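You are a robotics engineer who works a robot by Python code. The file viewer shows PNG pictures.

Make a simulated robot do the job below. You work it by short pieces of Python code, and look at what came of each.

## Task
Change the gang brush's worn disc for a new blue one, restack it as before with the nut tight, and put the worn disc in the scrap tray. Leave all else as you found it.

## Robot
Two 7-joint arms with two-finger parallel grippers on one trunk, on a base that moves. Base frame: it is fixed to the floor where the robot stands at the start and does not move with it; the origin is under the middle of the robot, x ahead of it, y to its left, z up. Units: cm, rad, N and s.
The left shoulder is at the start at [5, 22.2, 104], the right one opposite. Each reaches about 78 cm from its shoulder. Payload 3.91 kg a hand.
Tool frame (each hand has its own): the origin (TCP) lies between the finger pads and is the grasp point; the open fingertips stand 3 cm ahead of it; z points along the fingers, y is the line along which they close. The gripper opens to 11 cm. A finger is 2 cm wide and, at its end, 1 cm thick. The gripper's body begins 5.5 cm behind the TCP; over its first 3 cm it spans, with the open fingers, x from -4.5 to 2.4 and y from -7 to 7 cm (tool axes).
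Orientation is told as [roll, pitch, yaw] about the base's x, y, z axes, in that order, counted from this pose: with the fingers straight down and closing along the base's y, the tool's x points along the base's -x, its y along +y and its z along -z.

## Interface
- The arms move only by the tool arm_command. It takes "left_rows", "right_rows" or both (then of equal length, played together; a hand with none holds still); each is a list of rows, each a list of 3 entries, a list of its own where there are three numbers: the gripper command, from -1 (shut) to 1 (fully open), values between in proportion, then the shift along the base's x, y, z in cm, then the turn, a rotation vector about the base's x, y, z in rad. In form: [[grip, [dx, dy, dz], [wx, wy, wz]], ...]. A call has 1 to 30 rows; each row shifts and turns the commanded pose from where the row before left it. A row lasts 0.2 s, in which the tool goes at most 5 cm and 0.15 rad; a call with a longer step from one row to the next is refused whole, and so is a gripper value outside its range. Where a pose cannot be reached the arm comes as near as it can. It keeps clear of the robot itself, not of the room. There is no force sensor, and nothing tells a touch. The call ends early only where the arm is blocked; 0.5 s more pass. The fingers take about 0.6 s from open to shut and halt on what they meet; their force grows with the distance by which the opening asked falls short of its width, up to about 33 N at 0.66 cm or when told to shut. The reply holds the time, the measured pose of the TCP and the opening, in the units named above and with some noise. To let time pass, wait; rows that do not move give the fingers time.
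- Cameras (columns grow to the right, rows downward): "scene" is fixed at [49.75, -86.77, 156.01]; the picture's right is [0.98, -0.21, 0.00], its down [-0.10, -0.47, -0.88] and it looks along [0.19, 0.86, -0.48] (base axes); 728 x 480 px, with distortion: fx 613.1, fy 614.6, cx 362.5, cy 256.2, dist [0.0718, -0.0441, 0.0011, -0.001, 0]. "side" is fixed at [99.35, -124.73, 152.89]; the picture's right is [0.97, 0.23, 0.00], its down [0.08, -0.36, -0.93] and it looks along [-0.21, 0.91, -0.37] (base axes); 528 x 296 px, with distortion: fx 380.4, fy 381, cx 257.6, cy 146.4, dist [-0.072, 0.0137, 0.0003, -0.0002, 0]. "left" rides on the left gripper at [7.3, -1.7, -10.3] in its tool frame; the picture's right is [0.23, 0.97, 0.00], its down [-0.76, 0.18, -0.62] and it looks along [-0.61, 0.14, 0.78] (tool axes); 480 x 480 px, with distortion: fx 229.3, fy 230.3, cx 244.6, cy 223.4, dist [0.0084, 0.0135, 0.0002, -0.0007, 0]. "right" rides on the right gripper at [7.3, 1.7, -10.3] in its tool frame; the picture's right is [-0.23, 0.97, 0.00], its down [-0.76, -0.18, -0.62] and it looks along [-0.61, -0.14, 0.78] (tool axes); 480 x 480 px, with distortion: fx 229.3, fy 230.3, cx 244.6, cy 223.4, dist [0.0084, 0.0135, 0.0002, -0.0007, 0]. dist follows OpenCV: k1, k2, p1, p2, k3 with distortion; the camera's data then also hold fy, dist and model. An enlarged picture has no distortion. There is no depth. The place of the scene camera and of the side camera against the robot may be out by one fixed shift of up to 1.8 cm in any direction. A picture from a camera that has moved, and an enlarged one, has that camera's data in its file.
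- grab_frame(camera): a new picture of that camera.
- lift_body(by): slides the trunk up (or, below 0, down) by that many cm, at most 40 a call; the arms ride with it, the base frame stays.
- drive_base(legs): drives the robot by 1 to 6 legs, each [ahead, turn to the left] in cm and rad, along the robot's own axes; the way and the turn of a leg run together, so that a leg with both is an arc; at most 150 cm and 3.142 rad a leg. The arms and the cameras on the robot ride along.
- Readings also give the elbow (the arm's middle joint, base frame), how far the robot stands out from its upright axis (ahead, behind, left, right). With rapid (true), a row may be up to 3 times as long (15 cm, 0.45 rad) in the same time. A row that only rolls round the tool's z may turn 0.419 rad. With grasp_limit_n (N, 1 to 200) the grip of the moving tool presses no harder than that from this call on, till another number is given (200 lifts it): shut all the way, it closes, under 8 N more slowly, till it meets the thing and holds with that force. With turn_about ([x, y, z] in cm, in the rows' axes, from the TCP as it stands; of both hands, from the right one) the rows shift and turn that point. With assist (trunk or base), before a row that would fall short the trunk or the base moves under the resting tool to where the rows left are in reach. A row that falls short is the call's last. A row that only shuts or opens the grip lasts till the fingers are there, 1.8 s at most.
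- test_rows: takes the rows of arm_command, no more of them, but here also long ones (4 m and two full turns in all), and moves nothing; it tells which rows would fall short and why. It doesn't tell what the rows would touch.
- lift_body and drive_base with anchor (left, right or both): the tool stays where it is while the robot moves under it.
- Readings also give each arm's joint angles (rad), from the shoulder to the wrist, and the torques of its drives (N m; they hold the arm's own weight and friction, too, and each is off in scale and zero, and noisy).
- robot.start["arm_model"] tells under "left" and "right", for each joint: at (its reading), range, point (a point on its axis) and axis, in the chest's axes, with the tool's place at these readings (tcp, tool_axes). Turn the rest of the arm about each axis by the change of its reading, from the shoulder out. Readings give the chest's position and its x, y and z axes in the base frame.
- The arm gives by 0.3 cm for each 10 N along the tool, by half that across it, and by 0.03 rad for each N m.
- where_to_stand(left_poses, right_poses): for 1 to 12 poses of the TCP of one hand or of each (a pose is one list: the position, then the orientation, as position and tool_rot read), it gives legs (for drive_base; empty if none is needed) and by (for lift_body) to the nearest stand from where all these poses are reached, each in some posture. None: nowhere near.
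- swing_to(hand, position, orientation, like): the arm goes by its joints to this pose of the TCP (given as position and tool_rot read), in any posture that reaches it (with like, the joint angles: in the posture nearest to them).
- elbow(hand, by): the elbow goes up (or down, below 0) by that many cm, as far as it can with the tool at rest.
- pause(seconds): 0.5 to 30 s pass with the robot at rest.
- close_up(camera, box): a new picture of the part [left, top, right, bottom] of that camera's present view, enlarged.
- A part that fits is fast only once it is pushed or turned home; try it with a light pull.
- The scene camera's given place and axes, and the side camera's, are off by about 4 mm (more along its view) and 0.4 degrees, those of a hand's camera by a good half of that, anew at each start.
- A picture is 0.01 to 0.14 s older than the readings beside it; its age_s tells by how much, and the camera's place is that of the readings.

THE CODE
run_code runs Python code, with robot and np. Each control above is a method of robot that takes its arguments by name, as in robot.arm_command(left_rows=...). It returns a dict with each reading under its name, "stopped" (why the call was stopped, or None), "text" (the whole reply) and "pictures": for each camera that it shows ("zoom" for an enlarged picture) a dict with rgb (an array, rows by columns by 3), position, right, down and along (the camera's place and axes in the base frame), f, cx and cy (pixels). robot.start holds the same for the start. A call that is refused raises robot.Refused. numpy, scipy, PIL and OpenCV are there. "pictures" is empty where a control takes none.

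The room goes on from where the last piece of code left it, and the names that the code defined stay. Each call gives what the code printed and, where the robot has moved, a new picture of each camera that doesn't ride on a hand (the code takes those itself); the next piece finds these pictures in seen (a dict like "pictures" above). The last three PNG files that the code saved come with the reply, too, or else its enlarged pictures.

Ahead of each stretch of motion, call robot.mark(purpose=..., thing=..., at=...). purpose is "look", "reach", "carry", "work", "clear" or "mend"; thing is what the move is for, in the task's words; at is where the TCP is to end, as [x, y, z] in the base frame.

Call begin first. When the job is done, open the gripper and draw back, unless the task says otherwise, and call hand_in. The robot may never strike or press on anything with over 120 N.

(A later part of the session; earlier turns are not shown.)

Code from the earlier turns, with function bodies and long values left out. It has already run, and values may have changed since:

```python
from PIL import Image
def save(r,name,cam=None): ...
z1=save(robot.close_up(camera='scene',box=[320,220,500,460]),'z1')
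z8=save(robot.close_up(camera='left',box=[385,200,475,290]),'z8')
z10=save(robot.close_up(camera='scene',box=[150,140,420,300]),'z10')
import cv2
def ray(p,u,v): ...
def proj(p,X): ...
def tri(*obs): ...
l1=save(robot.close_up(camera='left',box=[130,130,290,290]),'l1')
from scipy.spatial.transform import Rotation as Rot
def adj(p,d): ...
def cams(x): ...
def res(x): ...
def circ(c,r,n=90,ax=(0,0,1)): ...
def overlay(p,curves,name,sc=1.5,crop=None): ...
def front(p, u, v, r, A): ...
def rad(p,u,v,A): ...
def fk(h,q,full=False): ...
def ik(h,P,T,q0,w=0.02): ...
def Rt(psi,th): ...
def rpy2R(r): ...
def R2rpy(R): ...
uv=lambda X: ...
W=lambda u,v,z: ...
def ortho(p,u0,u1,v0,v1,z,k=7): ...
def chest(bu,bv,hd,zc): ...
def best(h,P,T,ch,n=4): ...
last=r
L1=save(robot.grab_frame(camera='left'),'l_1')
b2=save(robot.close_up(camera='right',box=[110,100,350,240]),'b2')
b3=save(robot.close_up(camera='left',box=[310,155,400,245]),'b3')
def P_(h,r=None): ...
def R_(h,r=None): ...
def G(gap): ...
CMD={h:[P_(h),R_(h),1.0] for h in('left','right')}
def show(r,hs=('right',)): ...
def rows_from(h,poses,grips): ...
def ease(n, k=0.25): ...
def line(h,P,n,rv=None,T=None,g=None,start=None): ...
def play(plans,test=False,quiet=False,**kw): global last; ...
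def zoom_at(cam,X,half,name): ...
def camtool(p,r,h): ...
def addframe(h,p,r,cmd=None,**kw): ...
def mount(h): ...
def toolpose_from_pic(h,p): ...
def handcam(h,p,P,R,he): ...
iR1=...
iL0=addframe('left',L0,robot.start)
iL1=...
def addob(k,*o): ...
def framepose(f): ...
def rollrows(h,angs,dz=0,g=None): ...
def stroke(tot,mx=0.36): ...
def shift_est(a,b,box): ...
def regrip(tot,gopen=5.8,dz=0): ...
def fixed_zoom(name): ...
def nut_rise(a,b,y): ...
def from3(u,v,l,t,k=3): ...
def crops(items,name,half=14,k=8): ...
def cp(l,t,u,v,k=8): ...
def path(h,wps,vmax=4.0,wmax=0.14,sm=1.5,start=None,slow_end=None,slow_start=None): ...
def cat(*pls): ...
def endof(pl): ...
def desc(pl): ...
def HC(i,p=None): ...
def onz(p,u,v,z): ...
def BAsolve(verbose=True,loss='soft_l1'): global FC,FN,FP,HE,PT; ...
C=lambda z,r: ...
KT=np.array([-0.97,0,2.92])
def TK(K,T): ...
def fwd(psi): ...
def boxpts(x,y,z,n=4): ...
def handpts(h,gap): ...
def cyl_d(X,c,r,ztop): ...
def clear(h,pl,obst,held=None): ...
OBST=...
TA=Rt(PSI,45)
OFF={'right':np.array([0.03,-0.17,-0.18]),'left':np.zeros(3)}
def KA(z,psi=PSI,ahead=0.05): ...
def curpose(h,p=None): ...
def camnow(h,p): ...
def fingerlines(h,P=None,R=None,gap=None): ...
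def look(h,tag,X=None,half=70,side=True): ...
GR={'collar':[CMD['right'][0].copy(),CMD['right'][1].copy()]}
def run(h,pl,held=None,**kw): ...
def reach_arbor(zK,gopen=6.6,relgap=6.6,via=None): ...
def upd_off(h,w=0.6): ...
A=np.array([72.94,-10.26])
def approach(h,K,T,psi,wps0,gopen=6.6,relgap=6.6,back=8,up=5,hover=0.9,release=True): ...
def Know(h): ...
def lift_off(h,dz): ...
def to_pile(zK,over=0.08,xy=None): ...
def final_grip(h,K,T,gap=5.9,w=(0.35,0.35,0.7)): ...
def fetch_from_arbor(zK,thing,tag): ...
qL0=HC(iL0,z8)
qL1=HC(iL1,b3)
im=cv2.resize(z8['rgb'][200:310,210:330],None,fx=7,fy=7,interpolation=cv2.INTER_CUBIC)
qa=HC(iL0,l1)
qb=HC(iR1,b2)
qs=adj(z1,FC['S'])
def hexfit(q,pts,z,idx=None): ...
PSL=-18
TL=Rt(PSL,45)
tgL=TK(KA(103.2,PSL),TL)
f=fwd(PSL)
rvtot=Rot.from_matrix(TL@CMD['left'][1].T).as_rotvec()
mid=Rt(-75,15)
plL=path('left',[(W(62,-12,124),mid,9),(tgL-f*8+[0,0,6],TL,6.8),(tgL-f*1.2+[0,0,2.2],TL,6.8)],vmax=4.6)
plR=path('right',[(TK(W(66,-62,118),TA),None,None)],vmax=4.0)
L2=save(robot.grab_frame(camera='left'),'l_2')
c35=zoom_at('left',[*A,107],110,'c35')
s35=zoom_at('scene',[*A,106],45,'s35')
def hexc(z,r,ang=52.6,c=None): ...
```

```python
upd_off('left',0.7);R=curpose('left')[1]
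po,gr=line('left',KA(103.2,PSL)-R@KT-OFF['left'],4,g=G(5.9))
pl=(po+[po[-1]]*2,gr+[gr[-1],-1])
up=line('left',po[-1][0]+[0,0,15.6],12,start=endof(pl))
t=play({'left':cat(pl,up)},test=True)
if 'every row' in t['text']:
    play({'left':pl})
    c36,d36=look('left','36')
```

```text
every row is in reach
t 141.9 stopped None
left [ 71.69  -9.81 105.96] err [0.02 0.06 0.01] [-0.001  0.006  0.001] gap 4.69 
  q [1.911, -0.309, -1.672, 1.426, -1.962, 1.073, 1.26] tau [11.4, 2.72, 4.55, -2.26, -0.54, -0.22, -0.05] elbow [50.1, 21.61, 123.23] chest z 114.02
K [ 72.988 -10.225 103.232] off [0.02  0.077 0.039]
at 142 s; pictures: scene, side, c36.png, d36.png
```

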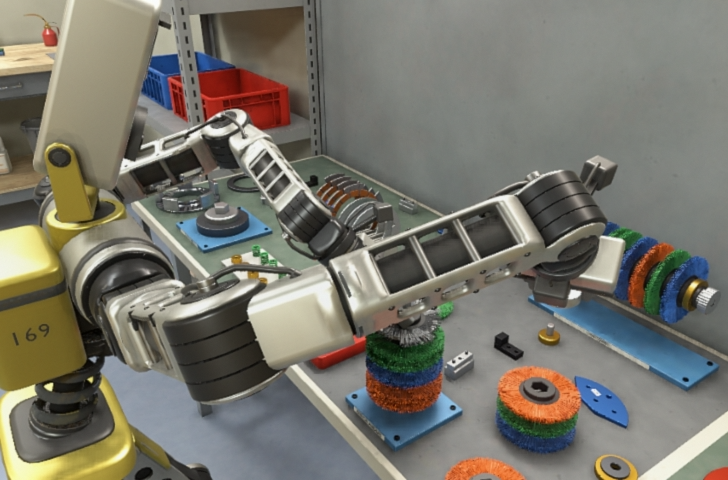

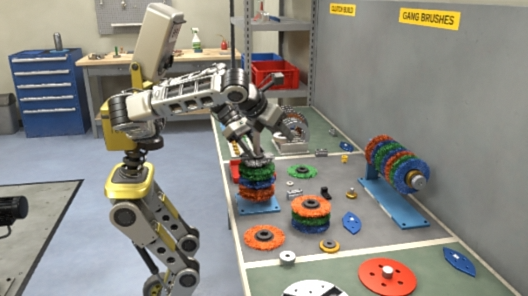

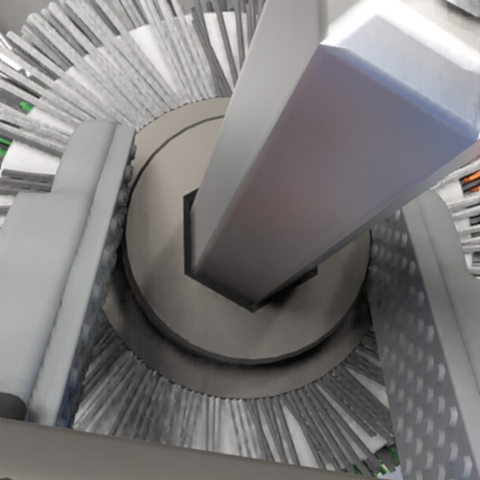

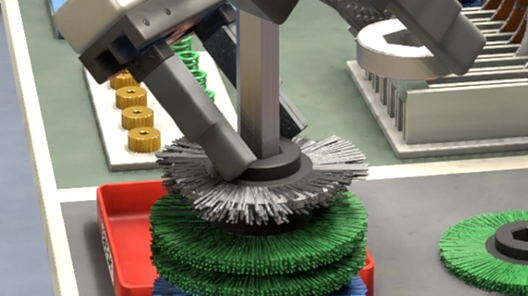

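```python
TRAY=W(65.5,-13.5,0);TT=Rt(3,45)
robot.mark(purpose='carry',thing='the worn disc to the scrap tray',at=list(map(float,TK(TRAY+[0,0,86.4],TT))))
GR['worn']=Know('left');GR['worncmd']=[CMD['left'][0].copy(),CMD['left'][1].copy()]
lift_off('left',15.6);c37,_=look('left','37',side=False);L3=save(robot.grab_frame(camera='left'),'l_3');iL3=addframe('left',L3,last,CMD['left']);upd_off('left',.4)
OBST['stack']=(A,6.3,100.0)
tg=TK(TRAY+[0,0,86.4],TT)-OFF['left']
pl=path('left',[(TK(W(64.5,-21,117.5),Rt(-8,45)),Rt(-8,45),None),(tg+[0,0,16],TT,None),(tg+[0,0,0.9],TT,None)],vmax=4.6)
pl=(pl[0][:-1],pl[1][:-1]);pl=cat(pl,line('left',tg,2,start=endof(pl)))
run('left',pl,held=(6.3,-1.2))
c38,d38=look('left','38',half=150)
```

```text
t 144.7 stopped None
left [ 71.65  -9.96 121.59] err [-0.02 -0.09  0.04] [ 0.001 -0.     0.001] gap 4.69 
  q [2.129, -0.332, -1.393, 1.157, -1.696, 1.264, 0.939] tau [11.03, 4.8, 3.93, -3.25, -0.59, -0.62, 0.01] elbow [46.92, 19.86, 128.91] chest z 114.02
K [ 72.967 -10.384 118.91 ] off [-0.016 -0.087  0.111]
{('fing', 'arbor'): 2.3, ('fing', 'table'): 1.4, ('held', 'arbor'): 0.8, ('held', 'table'): 0.3}
t 148.0 stopped None
left [64.01 13.01 89.3 ] err [-0.18 -0.11  0.2 ] [-0.003 -0.004 -0.006] gap 4.69 
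  q [1.587, 0.267, -2.014, 2.091, -2.621, 1.281, 1.834] tau [9.3, 0.48, 2.07, 0.42, -0.03, 0.15, 0.01] elbow [46.54, 38.45, 113.51] chest z 114.1
K [65.441 13.014 86.501] off [-0.141 -0.17   0.142]
at 148 s; pictures: scene, side, l_3.png, c38.png, d38.png
```

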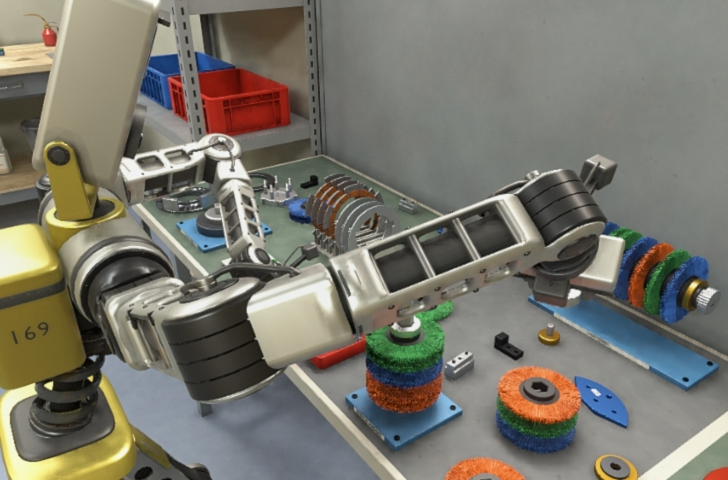

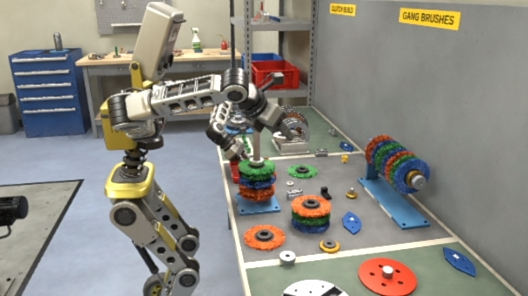

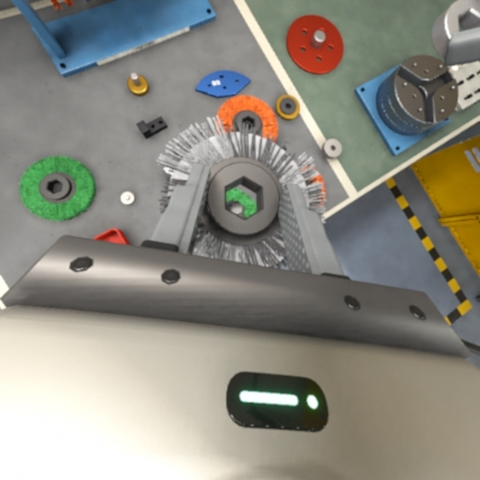

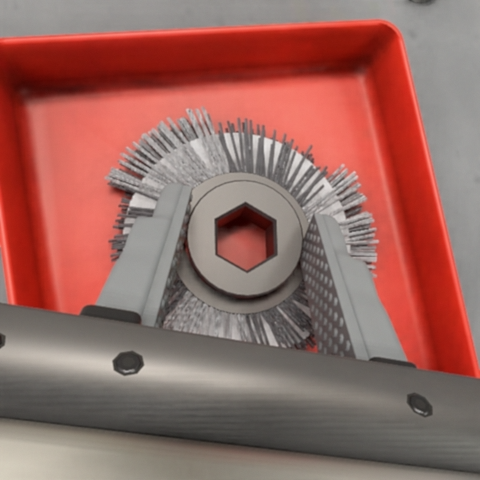

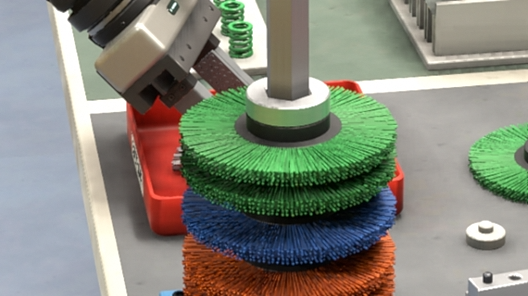

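```python
qs=adj(z10,FC['S']);q1=HC(iL1);q0=HC(iL0)
Image.fromarray(cv2.resize(L1['rgb'][40:260,220:480],None,fx=4,fy=4,interpolation=cv2.INTER_CUBIC)).save('t1.png')
Image.fromarray(np.hstack([ortho(q1,55,110,-5,65,85,8),ortho(q1,55,110,-5,65,93,8)])).save('t2.png')
Image.fromarray(np.hstack([ortho(qs,55,110,-5,65,85,8),ortho(qs,55,110,-5,65,93,8)])).save('t3.png')
print(uv(np.array([68.85,70.65])))
```

```text
[91.  38.1]
at 148 s; pictures: t1.png, t2.png, t3.png
```

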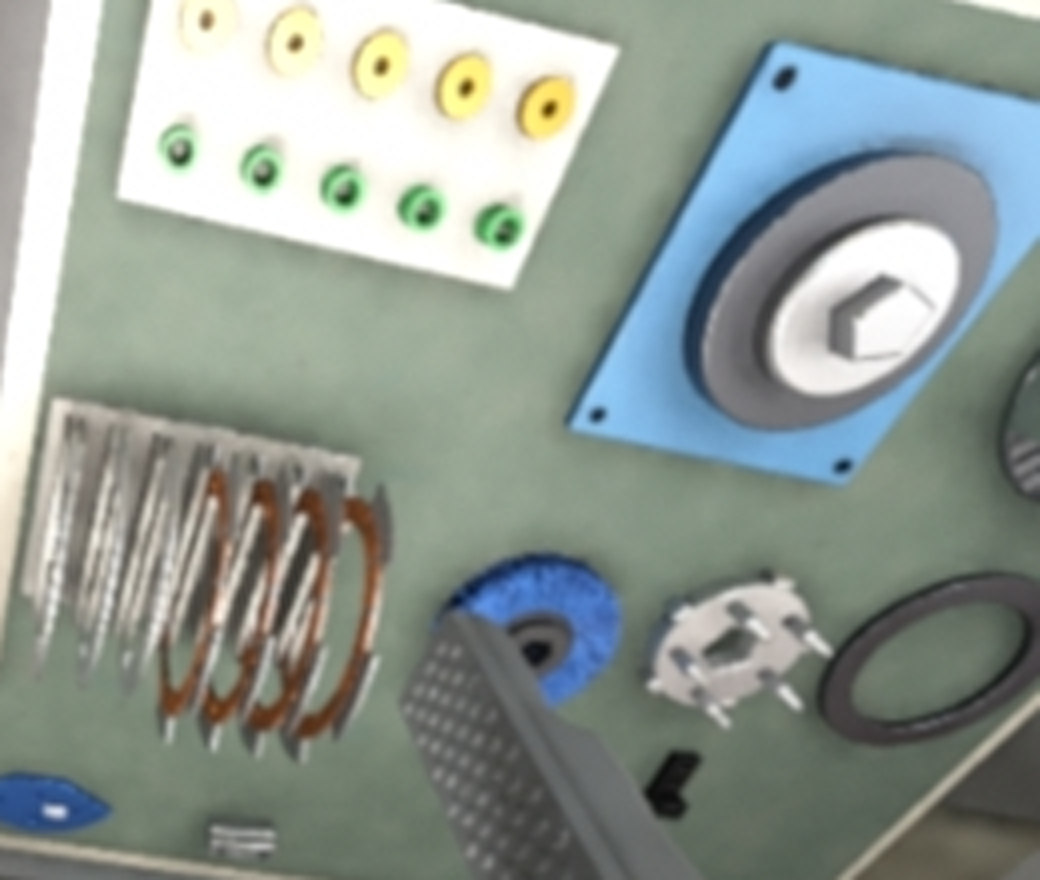

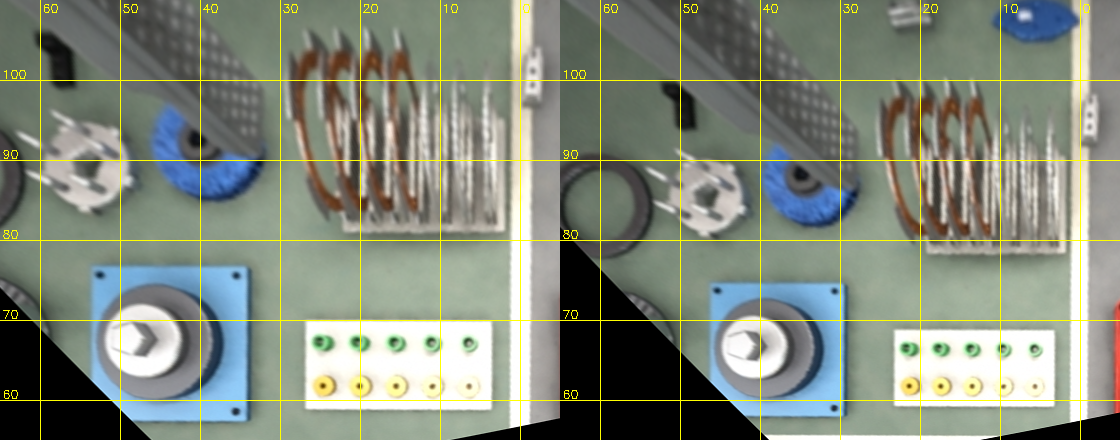

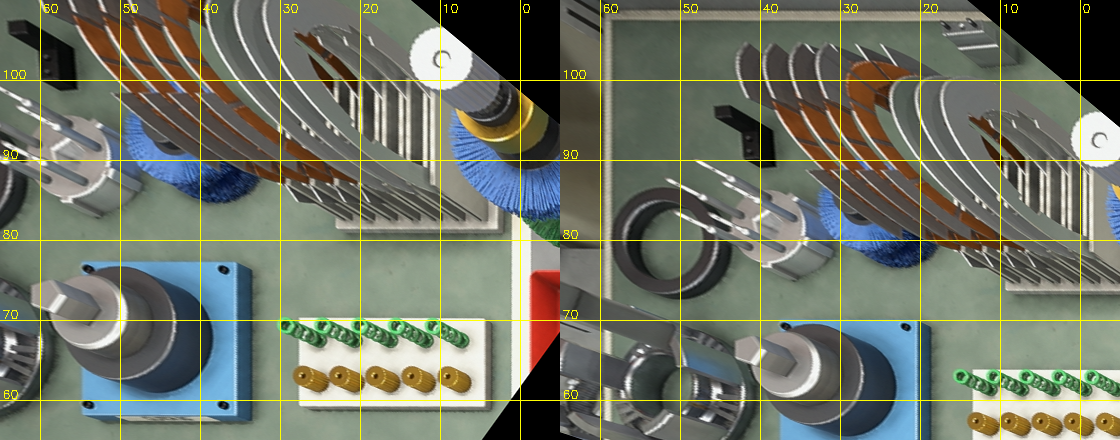

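```python
for i,(u_,v_) in enumerate([(84,17),(94,17),(84,7),(94,7)]): OBST['rack%d'%i]=(W(u_,v_,0),7,104)
OBST['clutch']=(W(67,43.5,0),7.5,92);OBST['hub']=(W(89,52,0),5.5,92);OBST['springs']=(W(65,20,0),9,89.5)
BLUE=np.array([68.85,70.65,0]);PSB=46.0;TB=Rt(PSB,45)
OBST['blue']=(BLUE,6.2,87.6)
robot.mark(purpose='reach',thing='the new blue disc',at=list(map(float,TK(BLUE+[0,0,87.85],TB))))
p0=CMD['left'][0]
pl=approach('left',BLUE+[0,0,87.85],TB,PSB,[(p0+[0,0,6],None,6.6),(TK(W(67,5,98),Rt(20,45)),Rt(20,45),7),(TK(W(73,28,98),Rt(42,45)),Rt(42,45),7)],gopen=7,hover=1.8,back=7,up=6)
print(len(pl[0]))
run('left',pl)
L4=save(robot.grab_frame(camera='left'),'l_4');iL4=addframe('left',L4,last,CMD['left'])
c39=zoom_at('left',BLUE+[0,0,88.5],50,'c39')
```

```text
20
{('fing', 'table'): 1.4, ('fing', 'rack0'): 2.8, ('fing', 'hub'): 3.7, ('fing', 'blue'): 1.9, ('body', 'rack0'): 2.1}
t 152.7 stopped None
left [67.74 69.65 92.36] err [-0.15 -0.04  0.01] [-0.003  0.001  0.002] gap 6.99 
  q [1.625, 0.878, -2.023, 0.998, -1.93, 0.628, 0.901] tau [14.59, -1.12, 3.81, -1.77, -0.41, -0.51, 0.0] elbow [32.98, 49.79, 114.18] chest z 114.06
at 153 s; pictures: scene, side, l_4.png, c39.png
```

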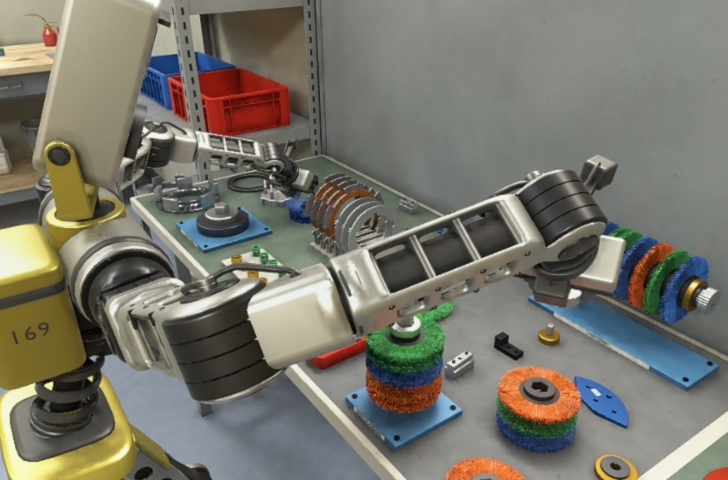

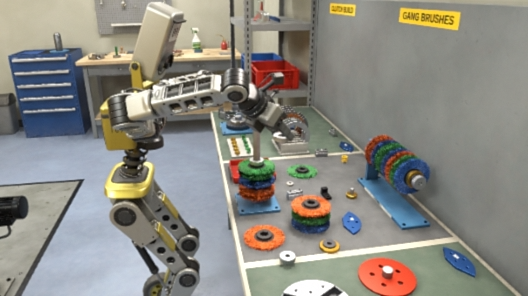

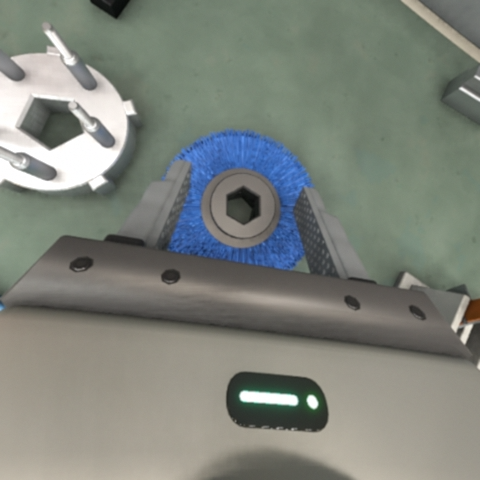

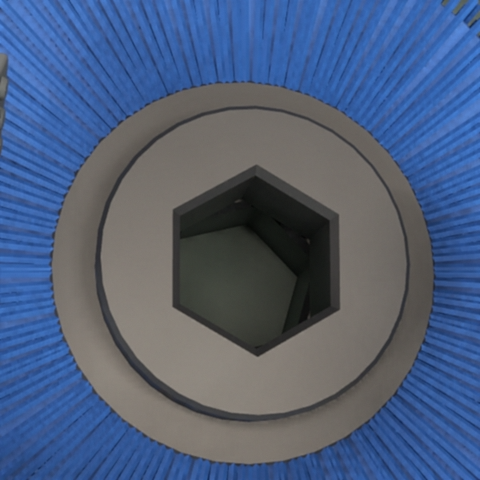

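```python
q=camnow('left',c39);pts=[(257,164.5),(338.5,214),(339.5,310),(256,356.5),(172,307),(173,209)]
for z in (88.3,88.5,88.7): print(z,hexfit(q,pts,z))
# same measure on the worn disc, known height in the hand
print(tri((q,256,260),(qL0,266,252),(qL1,236,258)))
Image.fromarray(cv2.resize(c37['rgb'][130:350,130:350],None,fx=4,fy=4,interpolation=cv2.INTER_CUBIC)).save('t1.png')
print(Know('left'))
```

```text
88.3 (array([68.89 , 70.412]), 1.498, 55.6, 0.012)
88.5 (array([68.844, 70.401]), 1.48, 55.6, 0.012)
88.7 (array([68.798, 70.389]), 1.462, 55.6, 0.011)
(array([68.7 , 70.4 , 88.83]), [0.06, 0.04, 0.06])
[68.713 70.644 89.662]
at 153 s; pictures: t1.png
```

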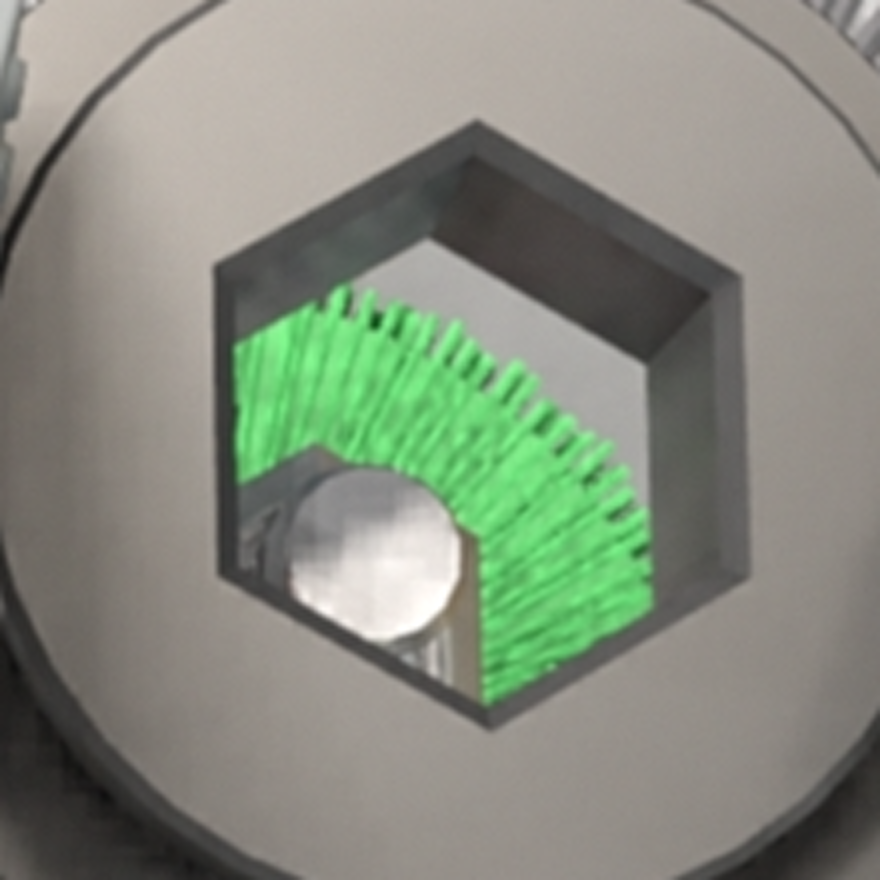

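```python
upd_off('left',1.0);R=curpose('left')[1]
po,gr=line('left',np.array([68.84,70.40,87.88])+fwd(PSB)*0.05-R@KT-OFF['left'],3,g=G(5.9))
play({'left':(po+[po[-1]]*2,gr+[gr[-1],-1])})
c40,_=look('left','40',side=False)
s40=zoom_at('scene',BLUE+[0,0,89],40,'s40')
```

```text
t 154.8 stopped None
left [67.72 69.6  90.46] err [-0.33  0.12 -0.11] [0.    0.002 0.004] gap 4.71 
  q [1.585, 0.862, -2.023, 0.979, -1.958, 0.597, 0.934] tau [15.12, -0.67, 3.55, -2.33, -0.3, -0.43, -0.03] elbow [33.13, 50.04, 113.84] chest z 114.06
K [68.699 70.551 87.792] off [-0.304  0.075 -0.027]
at 155 s; pictures: scene, side, c40.png, s40.png
```

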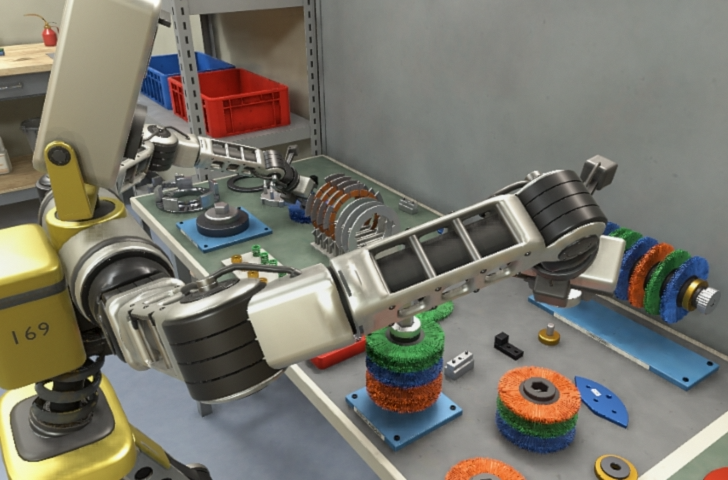

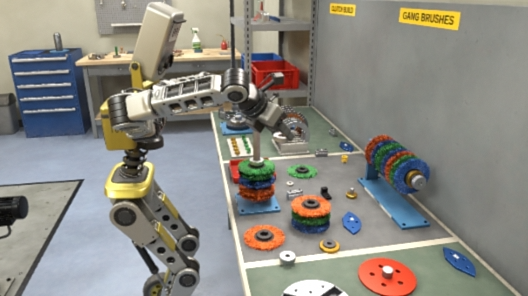

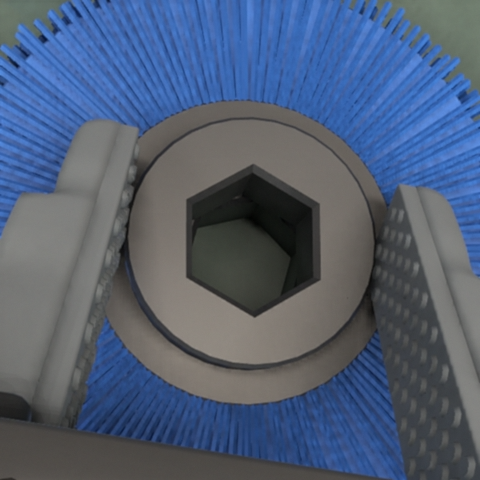

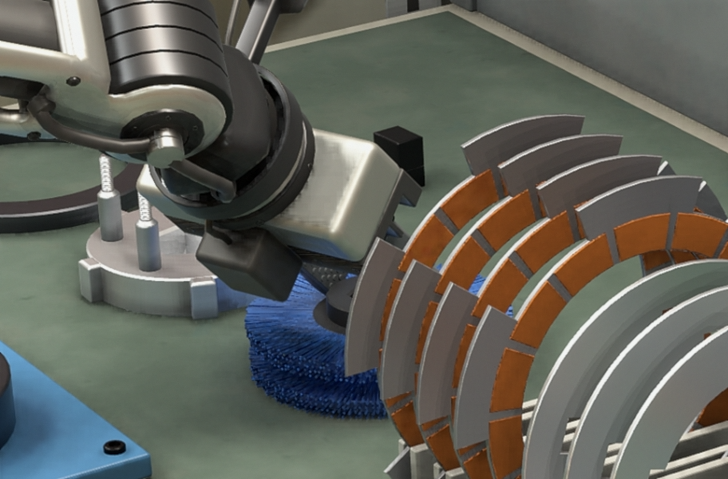

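```python
PSL=-17;TL=Rt(PSL,45);OFF['left']=np.array([-0.03,0.0,0.04])
robot.mark(purpose='carry',thing='the new blue disc onto the arbor',at=list(map(float,TK(KA(103.2,PSL),TL))))
p0=CMD['left'][0];tg=TK(KA(118.3,PSL,0.08),TL)-OFF['left']
pl=path('left',[(p0+[0,0,8],None,None),(TK(W(76,33,104),Rt(38,45)),Rt(38,45),None),(TK(W(68,2,115),Rt(10,45)),Rt(10,45),None),(TK(W(63.5,-30,120.5),TL),TL,None),(tg+[0,0,1],TL,None),(tg,TL,None)],vmax=4.6)
print(len(pl[0]))
run('left',pl,held=(6.3,-1.2))
c41,d41=look('left','41',half=50)
```

```text
26
{('fing', 'arbor'): 2.1, ('fing', 'table'): 3.1, ('fing', 'blue'): 0.4, ('body', 'rack0'): 3.0, ('held', 'arbor'): 2.4, ('held', 'table'): 2.0, ('held', 'rack0'): 1.1, ('held', 'hub'): 2.5, ('held', 'blue'): -0.1}
t 160.5 stopped None
left [ 71.68  -9.52 121.21] err [-0.05  0.36  0.2 ] [ 0.002 -0.     0.005] gap 4.71 
  q [2.248, -0.312, -1.545, 1.176, -1.532, 1.147, 0.976] tau [10.45, 5.61, 3.34, -4.58, -0.67, -0.58, -0.06] elbow [45.8, 19.75, 131.45] chest z 114.0
K [ 72.994  -9.943 118.499] off [-0.054  0.331  0.24 ]
at 160 s; pictures: scene, side, c41.png, d41.png
```

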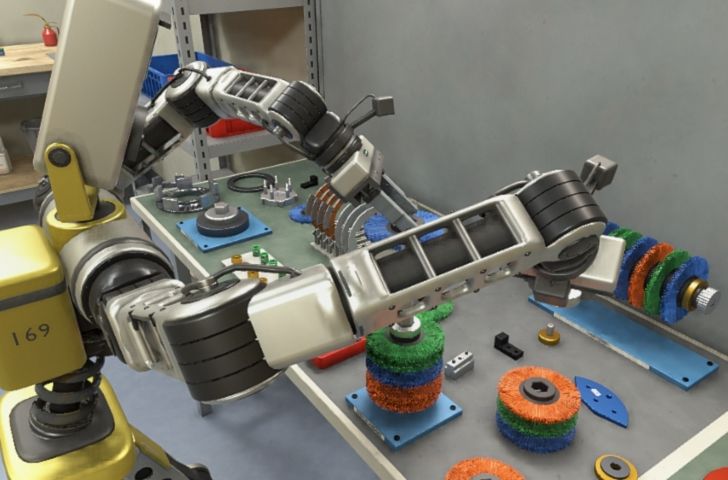

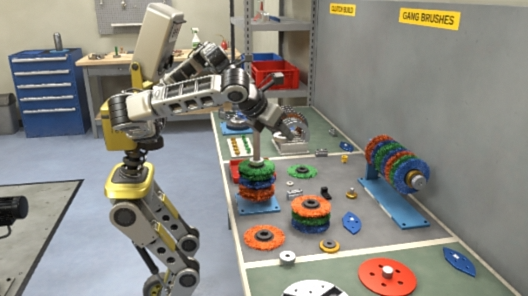

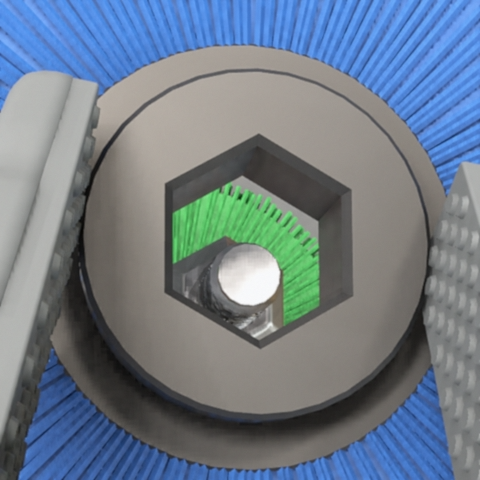

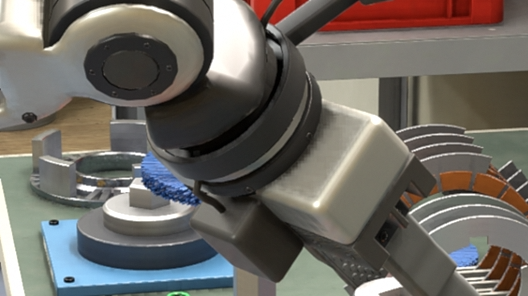

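```python
from scipy.ndimage import map_coordinates,gaussian_filter
from scipy.optimize import minimize
def gray(p): return gaussian_filter(cv2.cvtColor(p['rgb'],cv2.COLOR_RGB2GRAY).astype(float),0.8)
def samp(g,q,X):
    uvp=proj(q,X);return map_coordinates(g,[uvp[:,1],uvp[:,0]],order=1,mode='nearest')
def hexpts(c,z,r,ang,n=14):
    t=np.radians(ang+60*np.arange(7));V_=np.c_[np.cos(t),np.sin(t)]*r;s=np.linspace(.12,.88,n)[:,None]
    P=np.vstack([V_[i]*(1-s)+V_[i+1]*s for i in range(6)]);return np.c_[P+c,np.full(len(P),z)]
def autohex(q,z,c0,a0=52.6,span=0.45,aspan=6):
    g=gray(q)
    def sc(x,d=0.04): return np.mean(np.clip(samp(g,q,hexpts(x[:2],z,x[3]+d,x[2]))-samp(g,q,hexpts(x[:2],z,x[3]-d,x[2])),-30,50))
    cand=[np.r_[np.array(c0[:2])+[dx,dy],a0+da,1.48] for dx in np.arange(-span,span+.01,.075) for dy in np.arange(-span,span+.01,.075) for da in np.arange(-aspan,aspan+.1,3)]
    x=max(cand,key=lambda x:sc(x,0.07))
    for d in (0.04,0.02):
        x=minimize(lambda x:-sc(x,d),x,method='Nelder-Mead',options=dict(initial_simplex=np.vstack([x,x+np.diag([.03,.03,1,.02])]),xatol=1e-3,fatol=1e-3)).x
    return x,sc(x)
def autocirc(q,z,c0,r0,span=0.45,sign=1,dr=0.03):
    g=gray(q)
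    def sc(x,d=dr): return sign*np.mean(np.clip(samp(g,q,circ([*x[:2],z],x[2]-d,48))-samp(g,q,circ([*x[:2],z],x[2]+d,48)),-50,50))
    cand=[np.r_[np.array(c0[:2])+[dx,dy],r0] for dx in np.arange(-span,span+.01,.05) for dy in np.arange(-span,span+.01,.05)]
    x=max(cand,key=lambda x:sc(x,0.05))
    x=minimize(lambda x:-sc(x),x,method='Nelder-Mead',options=dict(initial_simplex=np.vstack([x,x+np.diag([.02,.02,.01])]),xatol=1e-3,fatol=1e-3)).x
    return x,sc(x)
def measure_over(h,pic,top,name='ov1'):
    q=camnow(h,pic);K=Know(h);z=K[2]+top
    x,s=autohex(q,z,K);y,s2=autocirc(q,116.26,A,0.5)
    print('K',K,'bore',x.round(3),round(s,1),'stub',y.round(3),round(s2,1),'move',(y[:2]-x[:2]).round(3),'turn',round(52.6-x[2],1))
    overlay(q,[hexc(z,x[3],x[2],x[:2]),circ([*y[:2],116.26],y[2]),hexc(113.65,.94,52.6,y[:2]),circ([*x[:2],z],2.35)],name,sc=1.8)
    return y[:2]-x[:2],52.6-x[2]
mv,tn=measure_over('left',c41,0.62)
```

```text
K [ 72.994  -9.943 118.499] bore [72.959 -9.936 53.037  1.494] 49.7 stub [ 72.926 -10.213   0.505] 45.9 move [-0.032 -0.277] turn -0.4
at 160 s; pictures: ov1.png
```

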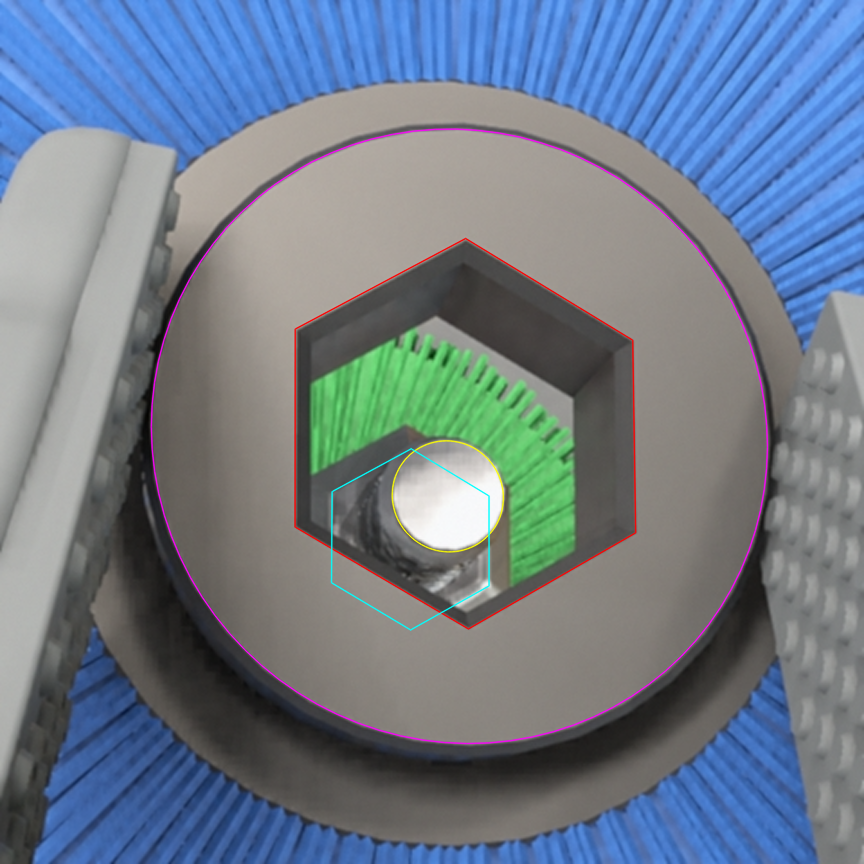

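```python
def enter(h,mv,tn,zK,n2=5):
    p,R,g=CMD[h];K=Know(h);T=Rot.from_euler('z',np.radians(tn)).as_matrix()@R
    p1=p+R@KT-T@KT+np.r_[mv,0]
    dz=zK-K[2];a=line(h,p1+[0,0,dz+2.4],3,T=T)
    b=([(p1+[0,0,dz+2.4*(1-(i+1)/n2)],T) for i in range(n2)],[g]*n2)
    return cat(a,b)
pl=enter('left',mv,tn,113.3)
t=play({'left':cat(pl,line('left',pl[0][-1][0]-[0,0,10.2],9,start=endof(pl)))},test=True)
if 'every row' in t['text']:
    play({'left':pl});c42,_=look('left','42',half=55,side=False)
```

```text
every row is in reach
t 162.4 stopped None
left [ 71.63  -9.92 115.87] err [-0.07  0.23  0.06] [ 0.003 -0.001  0.004] gap 4.71 
  q [2.19, -0.314, -1.628, 1.29, -1.621, 1.066, 1.101] tau [10.43, 3.52, 4.46, -3.34, -0.18, -0.98, 0.01] elbow [46.74, 20.12, 129.76] chest z 114.0
K [ 72.959 -10.321 113.143] off [-0.062  0.221  0.082]
at 162 s; pictures: scene, side, c42.png
```

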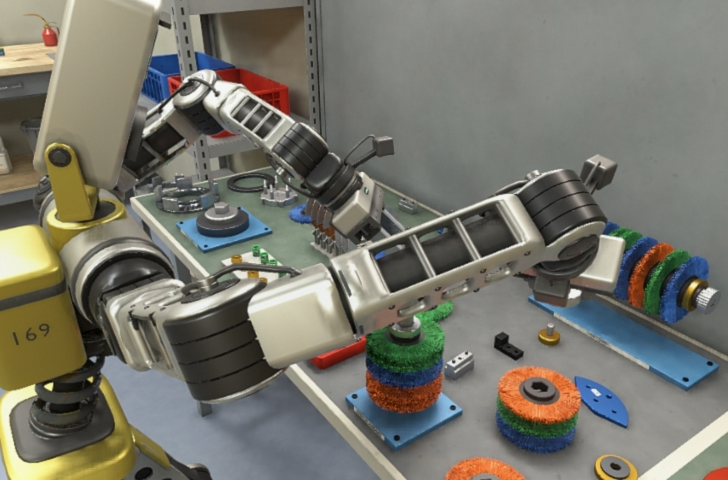

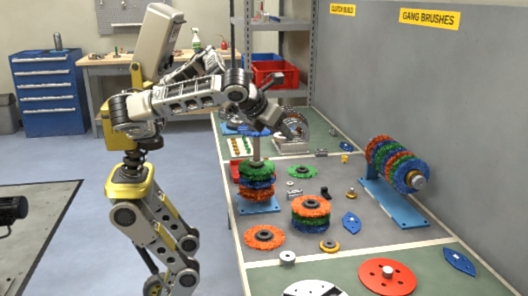

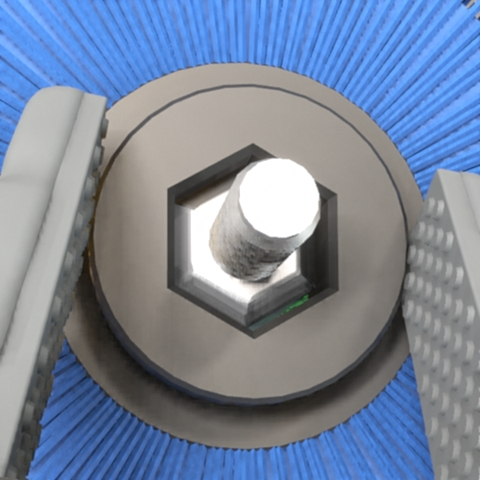

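```python
def seat(h,zK,over=0.1):
    K=Know(h);dz=zK-over-K[2];n=max(3,int(np.ceil(abs(dz)/1.25))+1)
    return play({h:line(h,CMD[h][0]+[0,0,dz],n)})
seat('left',103.2)
c43,d43=look('left','43')
```

```text
t 164.9 stopped None
left [ 71.68  -9.93 105.93] err [-0.02  0.22  0.16] [ 0.005 -0.001  0.004] gap 4.71 
  q [2.084, -0.354, -1.815, 1.412, -1.808, 0.927, 1.333] tau [10.32, 2.44, 5.01, -3.01, -0.49, -1.15, 0.12] elbow [48.17, 19.81, 127.18] chest z 113.97
K [ 73.033 -10.295 103.158] off [0.013 0.241 0.141]
at 165 s; pictures: scene, side, c43.png, d43.png
```

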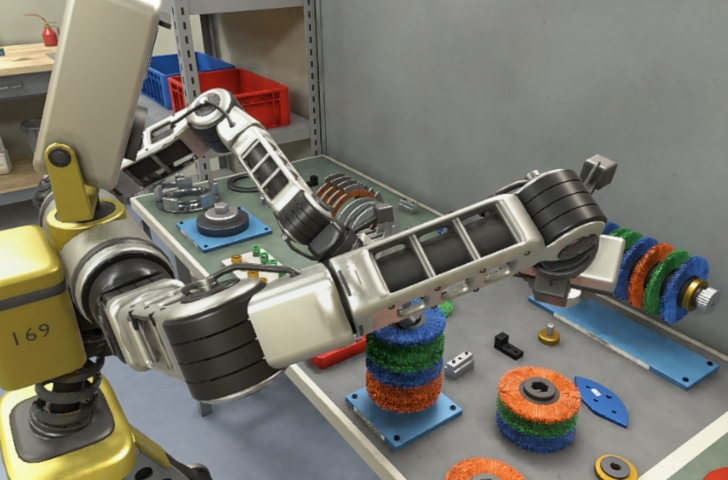

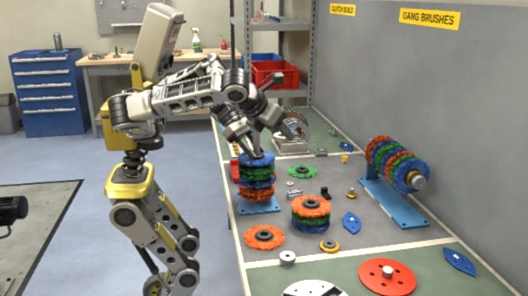

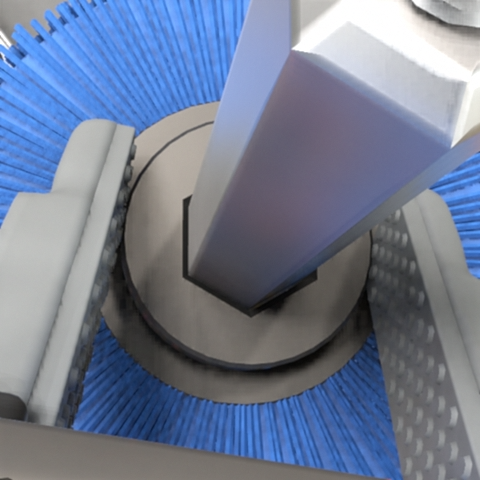

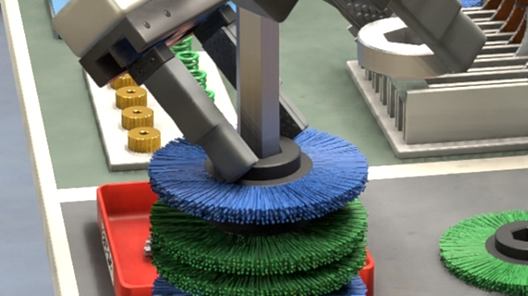

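```python
OBST['stack']=(A,6.3,103.0)
p0,R0_,_=CMD['left'];f=fwd(PSL)
rel=([(p0,R0_)],[G(6.8)])
LREST=TK(W(58,2,112),Rt(5,45))
plL=cat(rel,path('left',[(p0+[0,0,2.5]-f*0.6,None,6.8),(p0+[0,0,6]-f*9,None,8),(LREST,Rt(5,45),10.99)],vmax=4.6,start=endof(rel)))
OFF['right']=np.array([-0.15,-0.06,0.25])
tgR=TK(KA(117.6),TA)-OFF['right']
plR=path('right',[(tgR+[0,0,1.2],None,None),(tgR,None,None)],vmax=4.2)
hold=([(CMD['right'][0],CMD['right'][1])]*6,[-1]*6);plR=cat(hold,plR)
print(len(plL[0]),len(plR[0]));clear('left',plL,OBST);clear('right',plR,OBST,held=(2.4,-0.3))
def handgap(plL,plR):
    n=max(len(plL[0]),len(plR[0]));out=[]
    for i in range(n):
        (a,Ra),(b,Rb)=plL[0][min(i,len(plL[0])-1)],plR[0][min(i,len(plR[0])-1)]
        X=a+np.vstack(list(handpts('left',8).values()))@Ra.T;Y=b+np.vstack(list(handpts('right',5).values()))@Rb.T
        out.append(np.sqrt(((X[::3,None]-Y[None,::3])**2).sum(-1)).min())
    return np.round(out,1)
print(handgap(plL,plR))
t=play({'left':plL,'right':plR},test=True)
if 'every row' in t['text'] and handgap(plL,plR).min()>4:
    robot.mark(purpose='carry',thing='the third spacer back onto the arbor',at=list(map(float,TK(KA(104.12),TA))))
    play({'left':plL,'right':plR})
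    c44,_=look('right','44',half=50,side=False)
    mv,tn=measure_over('right',c44,0.9)
```

```text
15 16
{('fing', 'stack'): -0.1, ('fing', 'arbor'): 1.8, ('body', 'arbor'): 1.5}
{('fing', 'arbor'): 1.3, ('held', 'arbor'): 1.2}
[20.9 21.  21.  21.7 24.1 27.3 30.7 33.2 34.  34.1 34.2 34.2 33.7 32.3 31.5 31.4]
every row is in reach
t 168.8 stopped None
left [ 51.3   24.56 115.09] err [0.07 0.18 0.34] [0.003 0.001 0.001] gap 10.81 
  q [2.484, 0.97, -1.738, 2.513, -1.552, 1.283, 1.332] tau [6.22, -3.61, 2.58, -4.77, -0.63, -0.14, 0.05] elbow [24.13, 48.29, 128.23] chest z 113.93
right [ 72.18 -11.28 120.16] err [-0.11 -0.02  0.06] [ 0.005  0.004 -0.005] gap 4.66 
  q [0.276, 2.309, 0.035, 2.075, -0.602, 0.747, -0.241] tau [3.8, 6.05, 3.97, -4.76, 0.07, -0.81, -0.06] elbow [42.07, -40.62, 133.78] chest z 113.93
K [ 73.104 -10.198 117.425] off [-0.01  -0.047  0.073]
K [ 73.104 -10.198 117.425] bore [ 73.089 -10.198  52.6     1.48 ] 50.0 stub [ 72.89 -10.26   0.5 ] 50.0 move [-0.199 -0.062] turn 0.0
at 169 s; pictures: scene, side, c44.png, ov1.png
```

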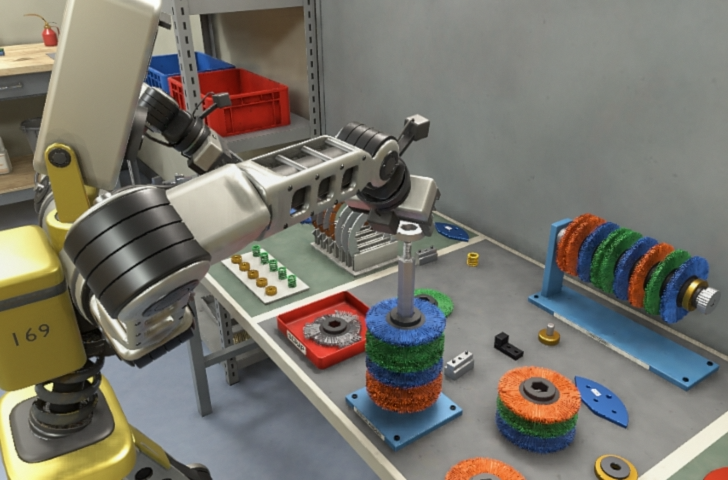

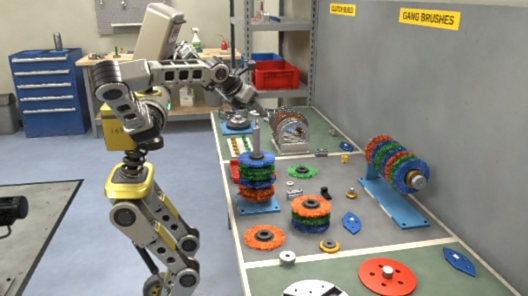

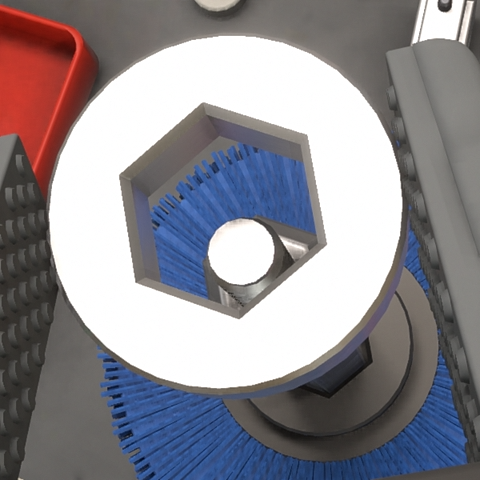

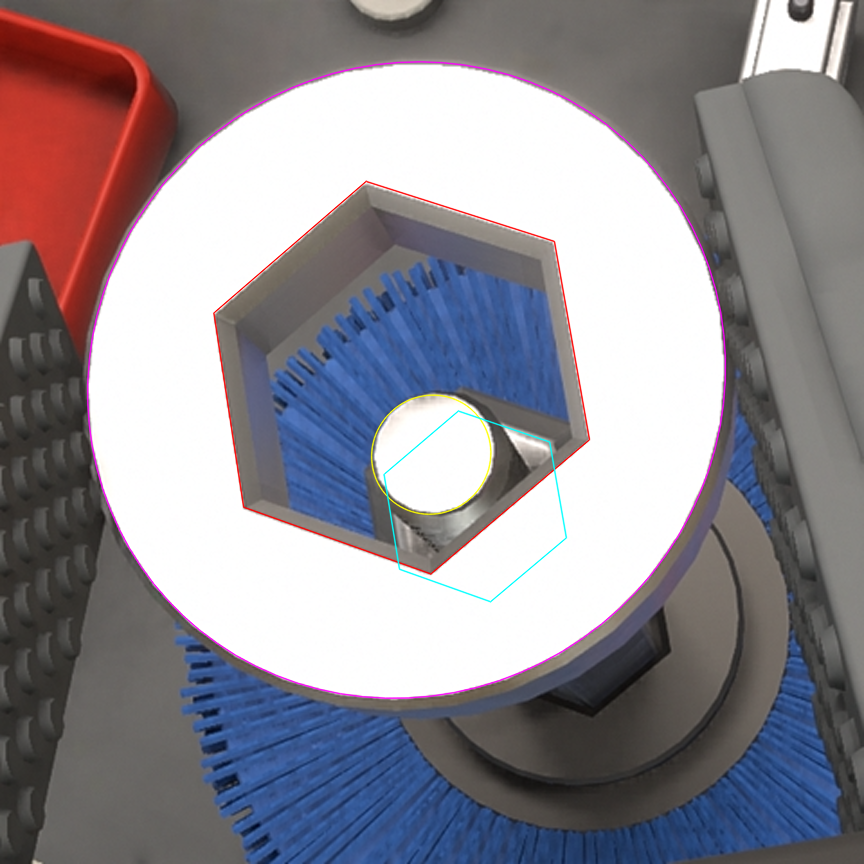

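```python
def autohex(q,z,c0,a0=52.6,span=0.45,aspan=6):
    g=gray(q)
    def sc(x,d=0.04): return np.mean(80*np.tanh((samp(g,q,hexpts(x[:2],z,x[3]+d,x[2]))-samp(g,q,hexpts(x[:2],z,x[3]-d,x[2])))/80))
    cand=[np.r_[np.array(c0[:2])+[dx,dy],a0+da,1.48] for dx in np.arange(-span,span+.01,.075) for dy in np.arange(-span,span+.01,.075) for da in np.arange(-aspan,aspan+.1,3)]
    x=max(cand,key=lambda x:sc(x,0.06))
    for d in (0.035,0.015):
        x=minimize(lambda x:-sc(x,d),x,method='Nelder-Mead',options=dict(initial_simplex=np.vstack([x,x+np.diag([.03,.03,1,.02])]),xatol=1e-3,fatol=1e-3)).x
    return x,sc(x)
def autocirc(q,z,c0,r0,span=0.45,sign=1,dr=0.02):
    g=gray(q)
    def sc(x,d=dr): return sign*np.mean(80*np.tanh((samp(g,q,circ([*x[:2],z],x[2]-d,48))-samp(g,q,circ([*x[:2],z],x[2]+d,48)))/80))
    cand=[np.r_[np.array(c0[:2])+[dx,dy],r0] for dx in np.arange(-span,span+.01,.05) for dy in np.arange(-span,span+.01,.05)]
    x=max(cand,key=lambda x:sc(x,0.05))
    x=minimize(lambda x:-sc(x),x,method='Nelder-Mead',options=dict(initial_simplex=np.vstack([x,x+np.diag([.02,.02,.01])]),xatol=1e-3,fatol=1e-3)).x
    return x,sc(x)
mv,tn=measure_over('right',c44,0.9)
def thread(mv,tn,below,zseat,tag):
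    zK=max(112.3+below,zseat+0.0)
    play({'right':enter('right',mv,tn,zK)})
    K=Know('right');print('entered at',K)
    if K[2]-zK>0.35: print('did not enter');return look('right',tag)
    seat('right',zseat);return look('right',tag)
c45,d45=thread(mv,tn,0.3,104.12,'45')
```

```text
K [ 73.104 -10.198 117.425] bore [ 73.078 -10.204  52.735   1.477] 72.6 stub [ 72.916 -10.271   0.498] 73.4 move [-0.162 -0.067] turn -0.1
t 170.7 stopped None
right [ 72.07 -11.31 115.42] err [-0.06  0.02  0.14] [ 0.006  0.002 -0.002] gap 4.66 
  q [0.269, 2.281, -0.075, 2.189, -0.691, 0.599, -0.236] tau [2.81, 7.28, 3.25, -3.75, -0.18, -0.54, 0.04] elbow [42.94, -41.36, 133.17] chest z 113.93
entered at [ 72.924 -10.246 112.616]
t 172.6 stopped None
right [ 72.13 -11.32 106.89] err [0.   0.01 0.21] [ 0.009  0.002 -0.001] gap 4.66 
  q [0.113, 2.276, -0.218, 2.309, -0.852, 0.297, -0.23] tau [3.2, 7.75, 2.89, -3.55, -0.24, -0.47, 0.03] elbow [45.63, -40.67, 133.12] chest z 113.94
K [ 73.004 -10.233 104.06 ] off [ 0.053 -0.029  0.124]
at 173 s; pictures: scene, side, ov1.png, c45.png, d45.png
```

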